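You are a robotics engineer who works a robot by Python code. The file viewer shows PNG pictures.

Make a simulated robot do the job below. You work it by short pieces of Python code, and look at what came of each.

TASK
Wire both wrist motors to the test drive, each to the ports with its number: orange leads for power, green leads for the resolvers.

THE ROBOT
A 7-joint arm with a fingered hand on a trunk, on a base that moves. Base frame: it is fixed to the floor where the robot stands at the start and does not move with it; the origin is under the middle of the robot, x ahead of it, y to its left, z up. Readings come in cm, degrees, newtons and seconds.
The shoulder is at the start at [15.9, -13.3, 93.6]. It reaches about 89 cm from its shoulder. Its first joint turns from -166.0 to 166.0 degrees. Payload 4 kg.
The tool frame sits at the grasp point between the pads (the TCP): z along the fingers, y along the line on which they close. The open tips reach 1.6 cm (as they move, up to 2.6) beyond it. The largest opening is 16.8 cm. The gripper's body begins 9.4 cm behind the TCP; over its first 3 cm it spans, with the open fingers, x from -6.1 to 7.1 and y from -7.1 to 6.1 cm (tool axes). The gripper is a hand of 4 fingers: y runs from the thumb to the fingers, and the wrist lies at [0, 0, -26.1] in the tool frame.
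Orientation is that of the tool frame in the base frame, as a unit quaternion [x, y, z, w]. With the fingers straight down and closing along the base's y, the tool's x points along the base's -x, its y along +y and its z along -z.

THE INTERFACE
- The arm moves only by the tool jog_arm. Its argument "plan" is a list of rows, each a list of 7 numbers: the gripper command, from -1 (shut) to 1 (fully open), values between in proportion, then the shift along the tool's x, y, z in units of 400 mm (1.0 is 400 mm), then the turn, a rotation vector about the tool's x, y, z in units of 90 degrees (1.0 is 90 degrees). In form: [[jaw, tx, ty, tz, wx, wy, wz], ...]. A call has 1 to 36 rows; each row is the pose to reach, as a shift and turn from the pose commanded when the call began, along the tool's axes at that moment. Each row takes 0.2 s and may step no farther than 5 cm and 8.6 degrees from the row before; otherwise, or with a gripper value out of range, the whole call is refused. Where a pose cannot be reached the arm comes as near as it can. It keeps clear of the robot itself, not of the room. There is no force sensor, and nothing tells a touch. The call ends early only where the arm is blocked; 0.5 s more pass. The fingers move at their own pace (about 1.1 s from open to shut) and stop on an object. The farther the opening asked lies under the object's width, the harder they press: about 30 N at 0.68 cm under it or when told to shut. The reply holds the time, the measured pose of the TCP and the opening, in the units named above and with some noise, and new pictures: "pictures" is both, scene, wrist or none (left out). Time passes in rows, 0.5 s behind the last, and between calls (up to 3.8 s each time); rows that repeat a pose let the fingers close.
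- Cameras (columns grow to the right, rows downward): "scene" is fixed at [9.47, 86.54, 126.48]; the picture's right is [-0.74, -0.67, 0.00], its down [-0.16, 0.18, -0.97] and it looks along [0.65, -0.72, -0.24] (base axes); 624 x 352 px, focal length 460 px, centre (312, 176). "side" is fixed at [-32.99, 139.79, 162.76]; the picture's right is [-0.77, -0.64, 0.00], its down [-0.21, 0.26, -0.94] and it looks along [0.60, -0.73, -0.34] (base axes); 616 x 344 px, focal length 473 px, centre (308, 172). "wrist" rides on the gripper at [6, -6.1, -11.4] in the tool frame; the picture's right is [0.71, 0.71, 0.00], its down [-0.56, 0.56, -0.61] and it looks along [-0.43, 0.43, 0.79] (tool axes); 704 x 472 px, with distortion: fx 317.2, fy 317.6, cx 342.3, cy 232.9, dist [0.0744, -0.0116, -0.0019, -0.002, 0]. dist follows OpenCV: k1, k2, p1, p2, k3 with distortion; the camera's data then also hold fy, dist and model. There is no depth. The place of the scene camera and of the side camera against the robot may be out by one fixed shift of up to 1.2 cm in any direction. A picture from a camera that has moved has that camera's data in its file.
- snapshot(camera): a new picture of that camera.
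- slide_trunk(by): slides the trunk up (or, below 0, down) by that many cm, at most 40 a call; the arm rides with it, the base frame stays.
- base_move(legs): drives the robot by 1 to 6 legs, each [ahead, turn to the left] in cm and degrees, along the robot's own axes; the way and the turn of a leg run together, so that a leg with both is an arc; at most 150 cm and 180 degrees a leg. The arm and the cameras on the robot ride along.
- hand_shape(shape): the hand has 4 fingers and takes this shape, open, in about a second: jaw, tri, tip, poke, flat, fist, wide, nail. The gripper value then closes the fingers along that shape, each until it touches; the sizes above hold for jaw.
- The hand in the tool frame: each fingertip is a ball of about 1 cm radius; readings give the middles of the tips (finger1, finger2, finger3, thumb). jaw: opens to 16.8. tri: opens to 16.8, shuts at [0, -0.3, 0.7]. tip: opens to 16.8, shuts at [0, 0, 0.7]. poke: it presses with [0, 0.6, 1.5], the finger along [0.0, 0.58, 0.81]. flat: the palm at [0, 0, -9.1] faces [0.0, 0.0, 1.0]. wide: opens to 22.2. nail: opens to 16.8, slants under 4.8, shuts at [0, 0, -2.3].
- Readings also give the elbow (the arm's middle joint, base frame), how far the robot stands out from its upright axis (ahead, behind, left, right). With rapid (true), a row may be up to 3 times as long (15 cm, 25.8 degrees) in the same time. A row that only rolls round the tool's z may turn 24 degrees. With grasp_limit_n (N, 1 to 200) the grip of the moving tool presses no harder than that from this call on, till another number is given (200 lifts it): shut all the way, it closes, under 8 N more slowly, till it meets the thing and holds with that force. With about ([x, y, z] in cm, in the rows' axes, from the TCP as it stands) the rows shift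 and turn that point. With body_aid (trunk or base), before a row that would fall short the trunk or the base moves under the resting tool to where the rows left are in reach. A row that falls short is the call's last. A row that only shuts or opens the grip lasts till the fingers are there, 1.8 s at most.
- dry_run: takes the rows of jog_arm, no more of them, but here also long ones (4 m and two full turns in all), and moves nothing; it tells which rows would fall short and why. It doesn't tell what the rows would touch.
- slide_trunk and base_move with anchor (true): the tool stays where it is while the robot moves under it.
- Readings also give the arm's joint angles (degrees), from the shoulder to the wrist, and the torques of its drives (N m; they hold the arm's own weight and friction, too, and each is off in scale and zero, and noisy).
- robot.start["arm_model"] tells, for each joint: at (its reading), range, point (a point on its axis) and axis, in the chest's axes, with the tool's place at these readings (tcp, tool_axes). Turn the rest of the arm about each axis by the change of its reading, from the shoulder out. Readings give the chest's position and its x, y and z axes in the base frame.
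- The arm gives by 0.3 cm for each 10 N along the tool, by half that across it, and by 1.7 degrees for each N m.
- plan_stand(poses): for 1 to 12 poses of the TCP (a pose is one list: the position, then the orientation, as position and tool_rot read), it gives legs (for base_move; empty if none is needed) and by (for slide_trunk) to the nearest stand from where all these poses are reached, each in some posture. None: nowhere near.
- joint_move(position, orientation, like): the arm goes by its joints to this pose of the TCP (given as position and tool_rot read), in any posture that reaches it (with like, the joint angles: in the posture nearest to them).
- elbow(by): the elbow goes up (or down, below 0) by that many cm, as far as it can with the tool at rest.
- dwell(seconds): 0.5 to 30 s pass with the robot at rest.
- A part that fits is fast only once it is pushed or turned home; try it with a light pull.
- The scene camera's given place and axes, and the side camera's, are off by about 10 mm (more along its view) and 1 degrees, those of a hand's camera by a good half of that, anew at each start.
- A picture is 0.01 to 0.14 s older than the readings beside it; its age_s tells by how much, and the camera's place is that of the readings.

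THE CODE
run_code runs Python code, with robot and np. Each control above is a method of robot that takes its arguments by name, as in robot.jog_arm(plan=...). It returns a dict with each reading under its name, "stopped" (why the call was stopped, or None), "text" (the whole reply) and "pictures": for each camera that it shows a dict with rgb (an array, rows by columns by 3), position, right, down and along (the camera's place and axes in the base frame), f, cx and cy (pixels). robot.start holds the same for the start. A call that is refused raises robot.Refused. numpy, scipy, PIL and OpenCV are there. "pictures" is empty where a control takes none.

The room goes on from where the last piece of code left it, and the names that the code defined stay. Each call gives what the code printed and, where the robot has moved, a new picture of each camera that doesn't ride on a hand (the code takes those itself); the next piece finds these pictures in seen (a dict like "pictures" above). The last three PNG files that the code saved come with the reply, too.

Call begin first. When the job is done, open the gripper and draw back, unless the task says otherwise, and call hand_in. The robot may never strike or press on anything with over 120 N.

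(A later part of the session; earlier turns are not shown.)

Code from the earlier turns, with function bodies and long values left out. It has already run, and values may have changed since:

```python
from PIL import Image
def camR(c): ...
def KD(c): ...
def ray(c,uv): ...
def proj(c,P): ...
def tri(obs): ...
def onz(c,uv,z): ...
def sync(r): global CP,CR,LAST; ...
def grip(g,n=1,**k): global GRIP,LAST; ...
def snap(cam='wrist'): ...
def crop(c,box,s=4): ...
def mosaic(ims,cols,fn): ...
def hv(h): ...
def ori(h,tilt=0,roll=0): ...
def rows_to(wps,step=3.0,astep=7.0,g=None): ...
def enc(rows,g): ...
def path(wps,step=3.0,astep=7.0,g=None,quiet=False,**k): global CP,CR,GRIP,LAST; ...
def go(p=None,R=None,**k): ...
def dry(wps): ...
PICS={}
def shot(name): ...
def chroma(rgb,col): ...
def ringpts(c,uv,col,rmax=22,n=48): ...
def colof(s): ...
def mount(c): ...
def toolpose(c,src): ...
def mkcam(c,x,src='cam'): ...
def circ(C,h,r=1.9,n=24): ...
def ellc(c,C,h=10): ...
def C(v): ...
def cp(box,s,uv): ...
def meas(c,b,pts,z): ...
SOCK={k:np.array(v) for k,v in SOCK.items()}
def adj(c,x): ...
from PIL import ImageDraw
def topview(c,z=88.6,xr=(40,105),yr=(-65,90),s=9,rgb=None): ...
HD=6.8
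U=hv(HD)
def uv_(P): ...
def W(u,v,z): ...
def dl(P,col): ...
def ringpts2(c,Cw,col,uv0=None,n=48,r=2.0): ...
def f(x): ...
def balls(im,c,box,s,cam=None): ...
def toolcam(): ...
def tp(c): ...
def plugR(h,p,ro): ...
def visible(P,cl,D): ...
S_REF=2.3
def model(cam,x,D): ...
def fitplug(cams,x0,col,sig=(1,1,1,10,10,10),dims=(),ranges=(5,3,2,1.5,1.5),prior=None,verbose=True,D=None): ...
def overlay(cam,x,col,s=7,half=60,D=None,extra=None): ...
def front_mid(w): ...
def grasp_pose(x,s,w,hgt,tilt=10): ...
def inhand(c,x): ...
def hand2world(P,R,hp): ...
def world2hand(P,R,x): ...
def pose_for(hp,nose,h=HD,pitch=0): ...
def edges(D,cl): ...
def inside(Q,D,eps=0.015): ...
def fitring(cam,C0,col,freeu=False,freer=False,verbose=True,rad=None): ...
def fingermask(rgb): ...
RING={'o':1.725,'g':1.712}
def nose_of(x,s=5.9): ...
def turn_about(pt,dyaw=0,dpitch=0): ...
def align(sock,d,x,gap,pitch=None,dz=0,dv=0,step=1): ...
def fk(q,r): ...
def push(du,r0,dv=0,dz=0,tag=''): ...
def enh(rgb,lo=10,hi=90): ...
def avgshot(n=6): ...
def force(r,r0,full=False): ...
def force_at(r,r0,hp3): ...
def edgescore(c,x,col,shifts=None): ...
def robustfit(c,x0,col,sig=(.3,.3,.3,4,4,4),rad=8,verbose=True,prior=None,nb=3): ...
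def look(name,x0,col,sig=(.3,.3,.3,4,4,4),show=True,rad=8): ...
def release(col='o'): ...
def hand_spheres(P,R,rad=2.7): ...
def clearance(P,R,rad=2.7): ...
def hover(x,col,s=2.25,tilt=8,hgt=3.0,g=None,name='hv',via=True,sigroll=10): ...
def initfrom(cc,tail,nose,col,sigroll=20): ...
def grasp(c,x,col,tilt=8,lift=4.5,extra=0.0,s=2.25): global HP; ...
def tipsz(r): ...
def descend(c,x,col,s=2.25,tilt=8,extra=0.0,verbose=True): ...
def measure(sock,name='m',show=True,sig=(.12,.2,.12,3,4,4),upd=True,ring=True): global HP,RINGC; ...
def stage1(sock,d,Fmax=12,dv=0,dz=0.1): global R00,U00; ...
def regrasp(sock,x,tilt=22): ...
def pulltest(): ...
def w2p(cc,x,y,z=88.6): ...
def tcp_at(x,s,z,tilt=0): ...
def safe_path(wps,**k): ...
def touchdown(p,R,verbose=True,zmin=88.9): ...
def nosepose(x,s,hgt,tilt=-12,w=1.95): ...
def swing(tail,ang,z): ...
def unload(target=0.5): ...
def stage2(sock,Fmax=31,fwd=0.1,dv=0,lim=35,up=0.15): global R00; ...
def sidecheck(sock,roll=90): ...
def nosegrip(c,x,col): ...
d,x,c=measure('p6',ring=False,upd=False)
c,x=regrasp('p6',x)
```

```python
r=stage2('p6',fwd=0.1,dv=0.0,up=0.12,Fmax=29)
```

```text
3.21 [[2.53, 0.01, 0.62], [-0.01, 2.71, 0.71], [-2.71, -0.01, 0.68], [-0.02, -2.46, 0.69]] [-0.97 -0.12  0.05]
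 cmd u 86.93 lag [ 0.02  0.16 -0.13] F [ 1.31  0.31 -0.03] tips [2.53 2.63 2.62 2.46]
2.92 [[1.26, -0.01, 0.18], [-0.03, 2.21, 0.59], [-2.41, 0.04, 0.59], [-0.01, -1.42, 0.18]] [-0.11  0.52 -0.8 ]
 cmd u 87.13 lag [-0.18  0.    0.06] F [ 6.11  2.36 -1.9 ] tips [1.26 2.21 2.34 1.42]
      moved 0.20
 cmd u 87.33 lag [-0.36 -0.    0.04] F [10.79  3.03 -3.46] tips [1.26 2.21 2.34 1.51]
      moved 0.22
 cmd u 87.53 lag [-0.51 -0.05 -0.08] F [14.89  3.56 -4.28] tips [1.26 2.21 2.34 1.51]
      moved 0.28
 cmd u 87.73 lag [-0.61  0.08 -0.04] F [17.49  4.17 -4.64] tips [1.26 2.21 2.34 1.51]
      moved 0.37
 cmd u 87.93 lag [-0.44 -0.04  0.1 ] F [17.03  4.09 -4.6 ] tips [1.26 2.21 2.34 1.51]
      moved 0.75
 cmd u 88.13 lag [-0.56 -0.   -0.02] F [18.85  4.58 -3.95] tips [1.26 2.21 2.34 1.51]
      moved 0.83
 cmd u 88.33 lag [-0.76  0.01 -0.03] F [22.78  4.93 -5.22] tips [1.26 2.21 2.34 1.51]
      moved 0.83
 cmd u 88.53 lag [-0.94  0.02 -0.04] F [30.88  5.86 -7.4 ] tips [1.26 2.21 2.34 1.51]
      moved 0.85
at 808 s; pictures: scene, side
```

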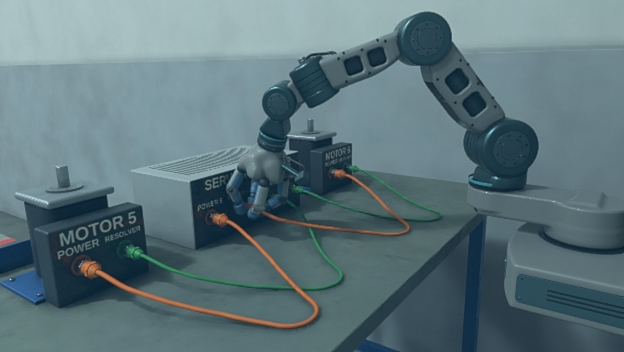

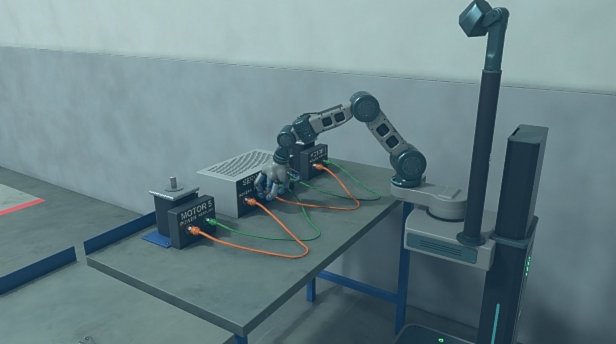

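```python
pulltest(); release('o'); sidecheck('p6')
```

```text
cmd u 87.41 lag [ 0.12 -0.03 -0.04] F [-3.64 -0.69  0.12] tips [1.29 2.21 2.34 1.51]
 cmd u 87.56 lag [-0.03 -0.03 -0.06] F [-1.39  0.08 -1.65] tips [1.29 2.21 2.34 1.51]
 cmd u 87.63 lag [-0.09 -0.03 -0.06] F [ 1.62  1.31 -1.14] tips [1.29 2.21 2.34 1.51]
 cmd u 87.43 lag [ 0.1  -0.03 -0.05] F [-3.72  0.42  0.53] tips [1.29 2.21 2.34 1.51]
 cmd u 87.28 lag [ 0.24 -0.03 -0.05] F [-6.8  -0.48  0.91] tips [1.17 2.21 2.34 1.51]
pull moved -0.02
 cmd u 87.63 lag [-0.1  -0.03 -0.04] F [ 1.61  1.81 -0.72] tips [1.17 2.21 2.34 1.51]
clear 2.4
fit [87.52 21.51 93.97  8.19  1.49 -0.01] score 3.03
plug in hand (fwd,left,up) [ 2.43  3.28 -7.66] yaw 91.0 pitch -13.7
tips in plug frame [[1.42, 6.31, 6.94], [1.3, -1.49, 6.9], [-6.4, -1.29, 5.09], [-6.09, 6.47, 5.07]]
SEAT p6 [1.15 0.01 0.23] [ 8.19  1.49 -0.01]
at 819 s; pictures: scene, side, a.png
```

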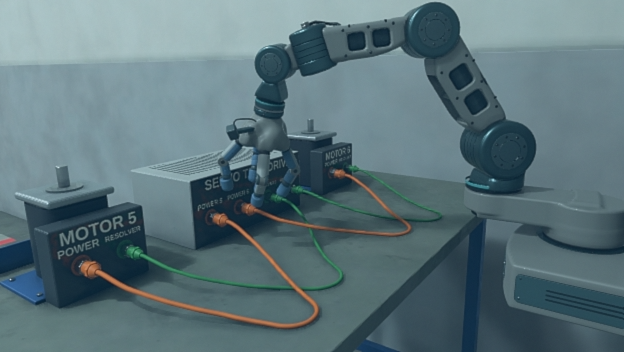

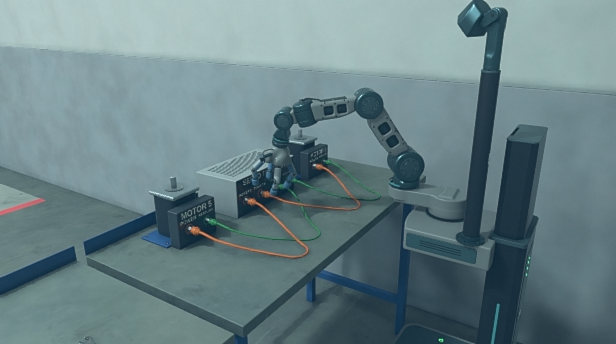

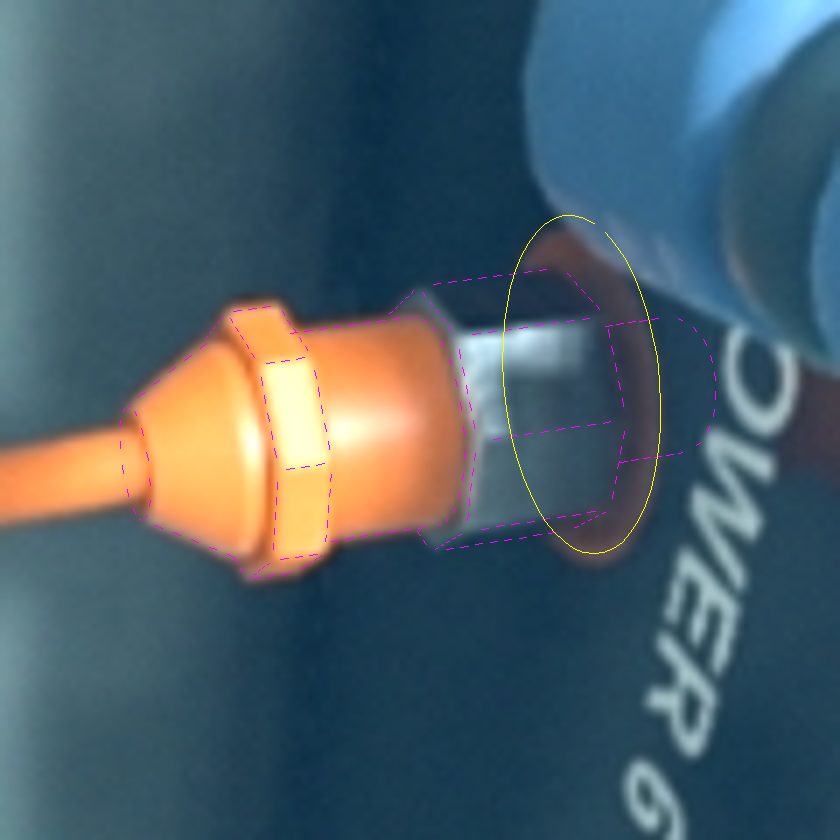

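```python
print([k for k in PICS if k.startswith('side')])
ims=[]
for k in ['m5p','p5','p6','m6p','m5r','r5','r6','m6r']:
    if 'side_'+k not in PICS: continue
    c=PICS['side_'+k]; cc=C(c); cc['rgb']=enh(cc['rgb'],5,150)
    q=np.array(w2p(cc,*(SOCK[k]-U*1.2))).ravel()
    im=Image.fromarray(cc['rgb']).crop((int(q[0])-45,int(q[1])-40,int(q[0])+45,int(q[1])+40)).resize((450,400),Image.BICUBIC)
    ImageDraw.Draw(im).text((5,5),k,fill='yellow'); ims.append(im)
mosaic(ims,4,'a.png')
safe_path([(W(80,12,106),ori(HD,10,45)),(W(76,8,111),ori(HD,5,0))],step=2,quiet=True)
r=robot.hand_shape(shape='wide'); GRIP=1.0
c=shot('fin1'); Image.fromarray(enh(c['rgb'],5,200)).rotate(180).resize((1408,944),Image.BICUBIC).save('b.png')
```

```text
['side_p5', 'side_m5r', 'side_r5', 'side_m6r', 'side_m6p', 'side_r6', 'side_p6']
at 824 s; pictures: scene, side, a.png, b.png
```

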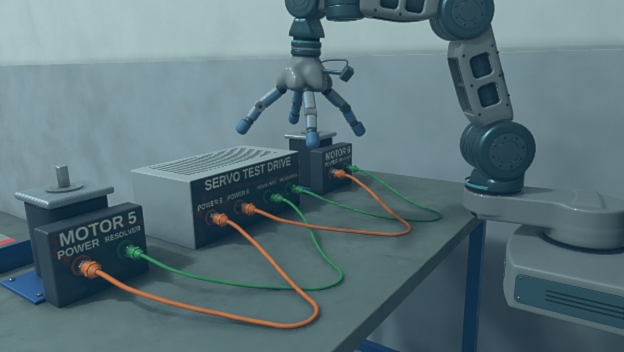

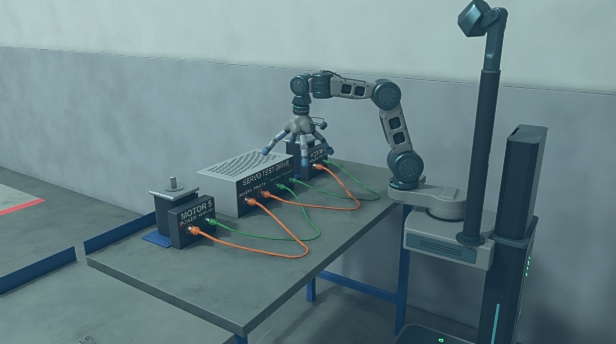

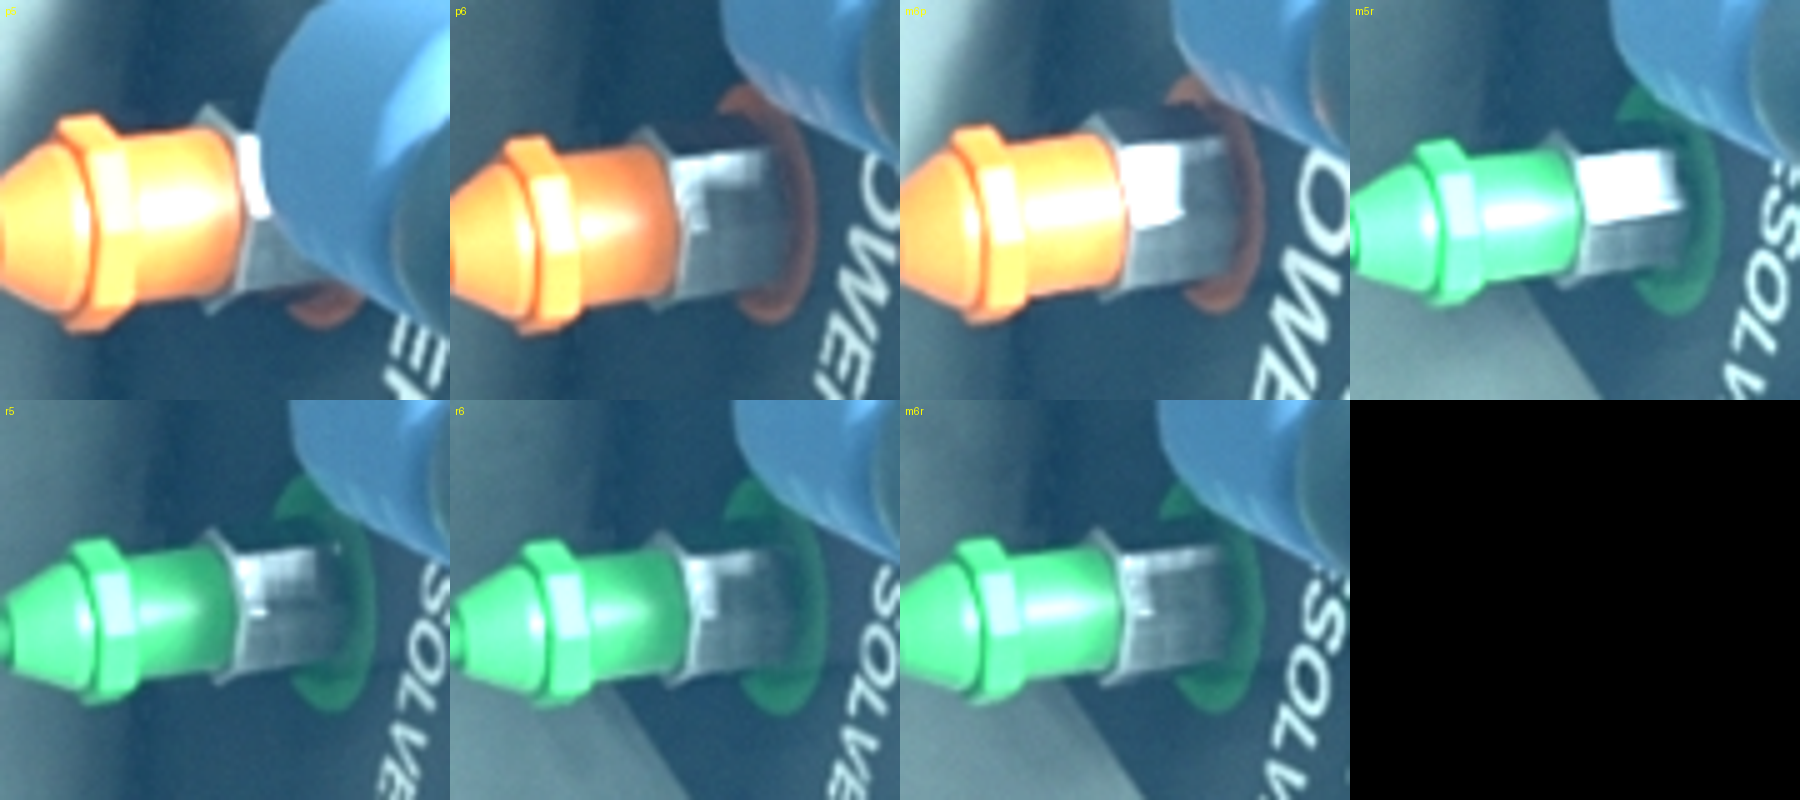

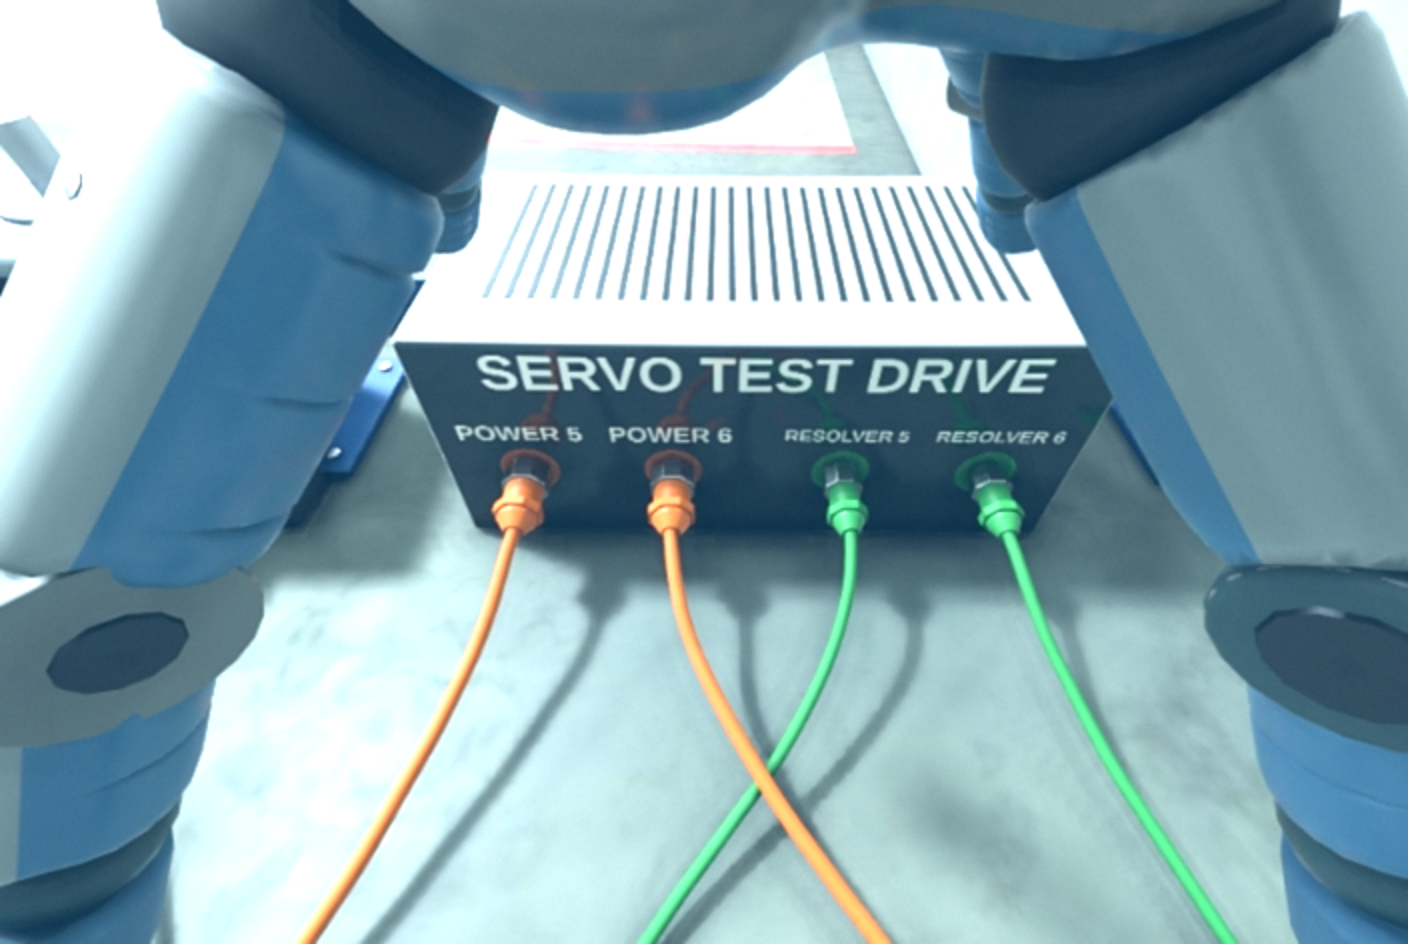

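```python
safe_path([(W(72,20,112),ori(25,5,0)),(W(72,33,110),ori(35,8,0))],step=2.2,quiet=True)
c=shot('fin2'); Image.fromarray(enh(c['rgb'],5,230)).rotate(180).resize((1408,944),Image.BICUBIC).save('b.png')
print(LAST['joint angles'])
ims=[]
for k in ['m5p','m5r']:
    col=colof(k); xh=np.r_[SOCK[k]-U*(4.6-S_REF),HD,0,0]
    cc=C(c); x=robustfit(cc,xh,col,sig=(.3,.3,.1,2,2,4),rad=8,verbose=False)
    print(k,uv_(nose_of(x)-SOCK[k]),x[3:])
    cc['rgb']=enh(cc['rgb'],5,200)
    ims.append(overlay(cc,x,col,s=10,half=35,extra=[circ(SOCK[k],HD,RING[col],49)]))
mosaic(ims,2,'a.png')
```

```text
would fall short: row 4, 5, 6 (row 4: the arm can't take that pose from this posture; short by 1.1 cm and 1.0 degrees; another posture of the arm reaches the last pose; with body_aid the robot looks for a place from which the rows are in reach)
fingertips at the last pose, as now bent (base frame): [[55.6, 43.4, 109.8], [69.4, 53.0, 112.2], [79.4, 39.1, 112.2], [65.4, 29.4, 109.8]]
Traceback (most recent call last):
  File "code122", line 1, in <module>
    safe_path([(W(72,20,112),ori(25,5,0)),(W(72,33,110),ori(35,8,0))],step=2.2,quiet=True)
    ~~~~~~~~~^^^^^^^^^^^^^^^^^^^^^^^^^^^^^^^^^^^^^^^^^^^^^^^^^^^^^^^^^^^^^^^^^^^^^^^^^^^^^
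  File "code57", line 6, in safe_path
    if not t.startswith('every'): print(t); raise RuntimeError('dry run')
                                            ^^^^^^^^^^^^^^^^^^^^^^^^^^^^^
RuntimeError: dry run
at 824 s; pictures: scene, side
```

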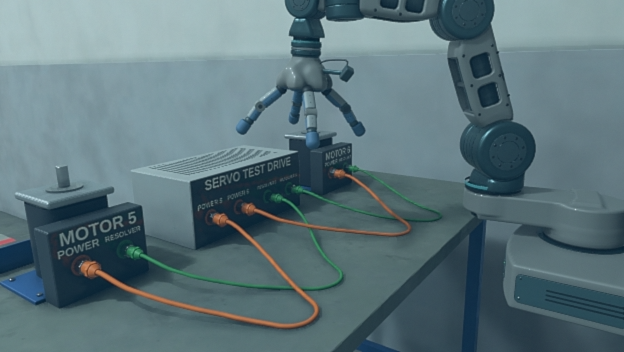

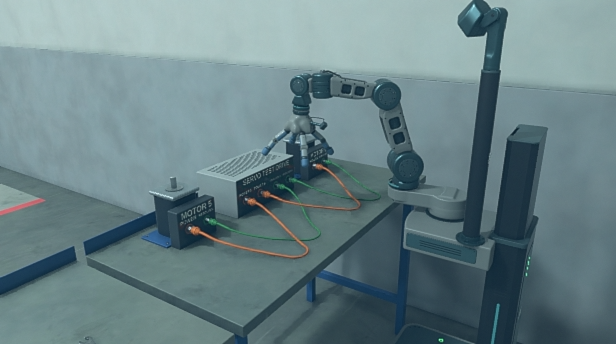

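```python
safe_path([(W(74,14,111),ori(35,12,0)),(W(76,22,110),ori(58,20,0))],step=2.2,quiet=True)
c=shot('fin2'); Image.fromarray(enh(c['rgb'],5,230)).rotate(180).resize((1408,944),Image.BICUBIC).save('b.png')
print(LAST['joint angles'])
ims=[]
for k in ['m5p','m5r']:
    col=colof(k); xh=np.r_[SOCK[k]-U*(4.6-S_REF),HD,0,0]
    cc=C(c); x=robustfit(cc,xh,col,sig=(.3,.3,.1,2,2,4),rad=8,verbose=False)
    print(k,uv_(nose_of(x)-SOCK[k]),x[3:])
    cc['rgb']=enh(cc['rgb'],5,200)
    ims.append(overlay(cc,x,col,s=10,half=35,extra=[circ(SOCK[k],HD,RING[col],49)]))
mosaic(ims,2,'a.png')
```

```text
[-4.5, -37.3, 13.7, 81.5, -6.5, 64.6, -47.8]
m5p [ 1.2  -0.   -0.02] [7.55 0.22 1.2 ]
m5r [ 1.22 -0.08  0.06] [ 6.71  1.83 -1.47]
at 826 s; pictures: scene, side, b.png, a.png
```

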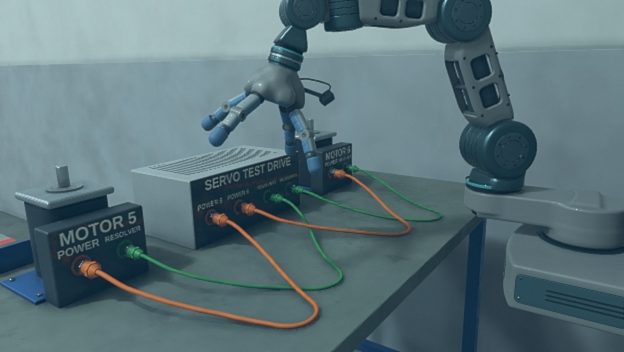

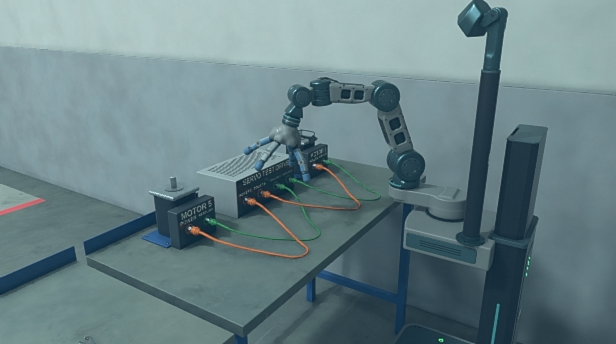

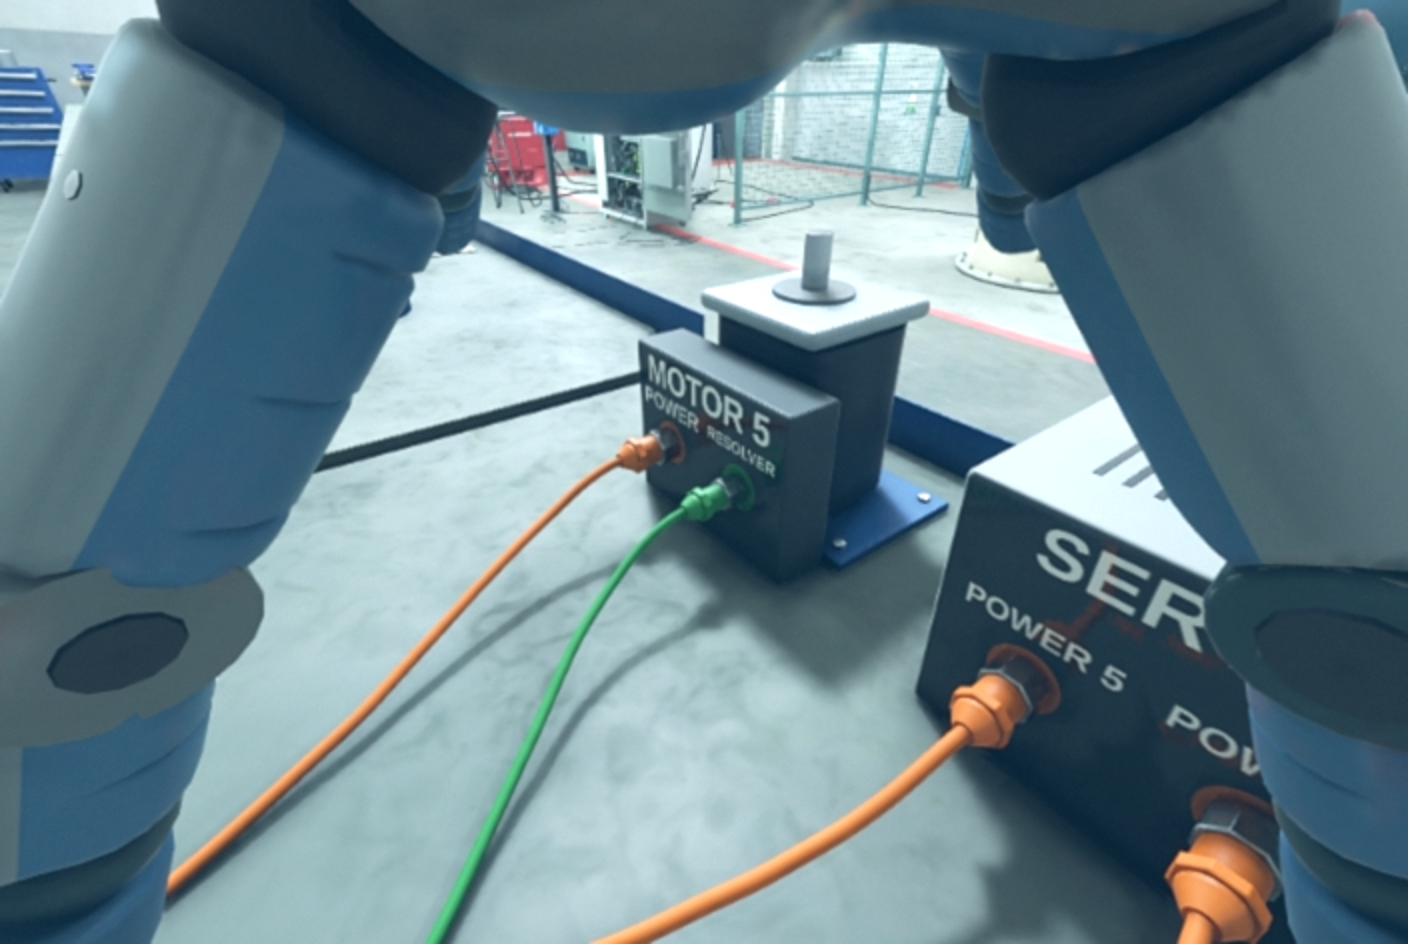

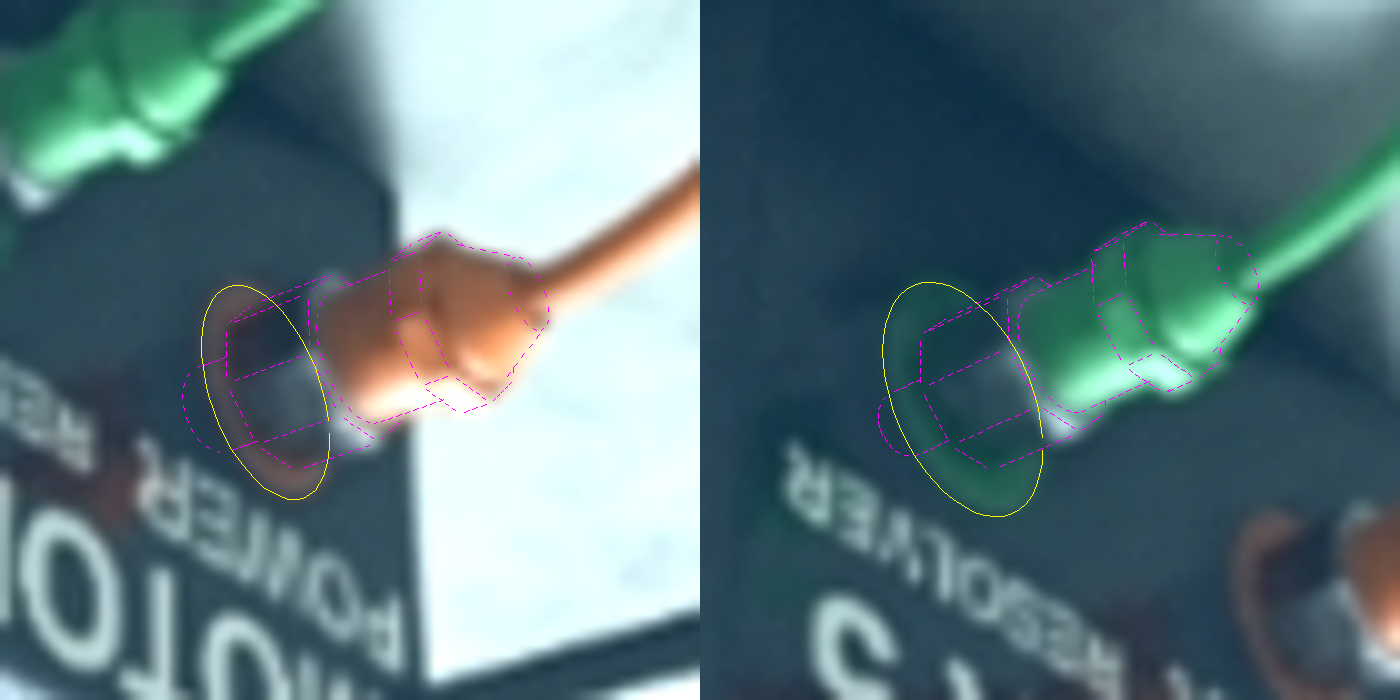

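```python
safe_path([(W(73,10,113),ori(30,8,0)),(W(72,-2,114),ori(HD,0,0))],step=2.2,quiet=True)
r=robot.hand_shape(shape='jaw'); GRIP=1.0
r=robot.base_move(legs=[[-28,0]]); sync(r)
r=robot.dwell(seconds=4); print(r['text'])
crop(snap('scene'),(0,110,520,350),3).save('a.png')
```

```text
t: 836.2
position: [44.06, 2.88, 113.94]
tool_rot: [0.327, 0.945, 0.001, 0.0]
finger_gap: 16.78
shape: jaw
fingertips: [[9.41, 0.06, 0.7], [-0.04, 9.28, 0.78], [-9.33, 0.05, 0.73], [-0.01, -9.45, 0.76]]
joint angles: [-27.0, 21.4, -0.9, 88.5, 1.5, 92.4, -40.3]
joint torques: [0.06, 0.75, -5.91, -5.25, 0.09, -0.02, -0.07]
elbow: [16.38, -3.53, 135.61]
trunk travel left (down, up): [-57.3, 1.7]
robot x, y, heading: [-6.45, -14.12, 7.4]
stands out: [60.5, 26.2, 26.7, 26.7]
chest position: [-6.38, -14.28, 108.94]
chest axes: [[0.9918, 0.128, 0.0], [-0.128, 0.9918, -0.0001], [0.0, 0.0001, 1.0]]
at 836 s; pictures: scene, side, a.png
```

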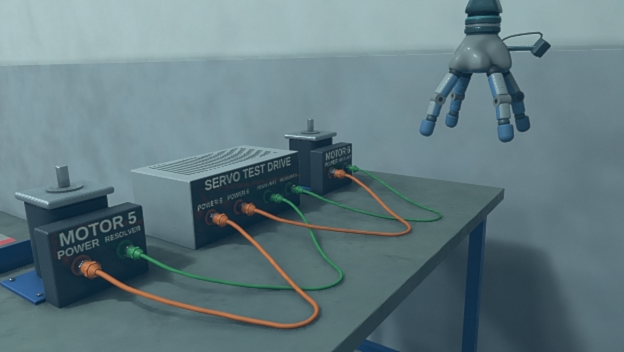

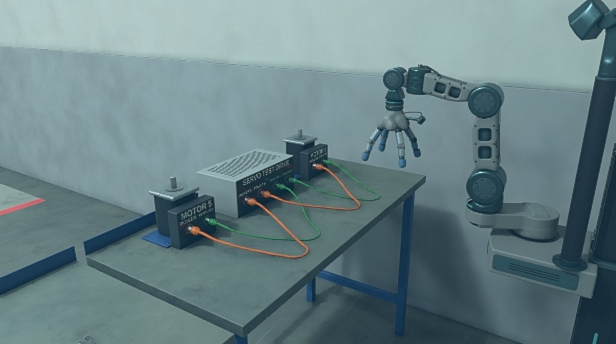

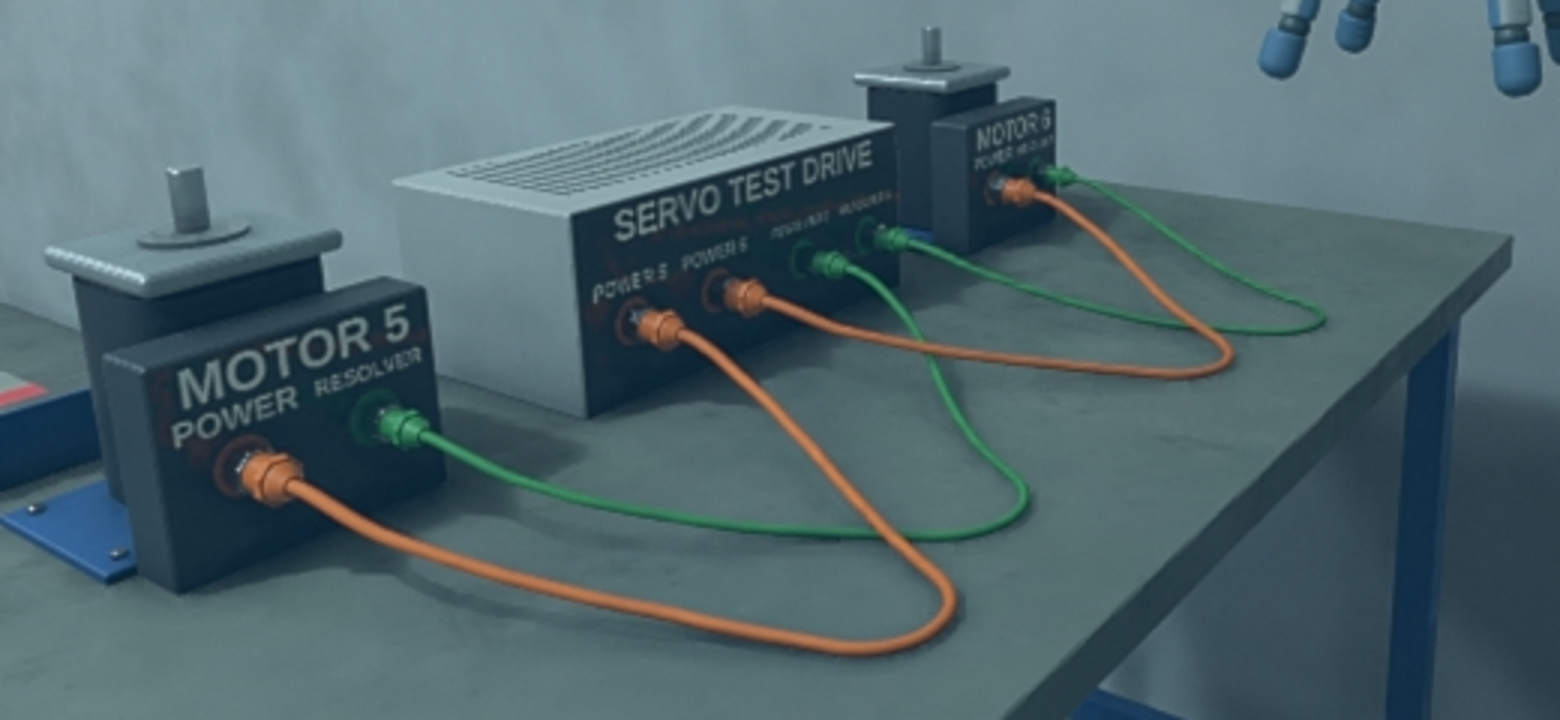

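Request:
hand_in()

```text
Handed in.
```

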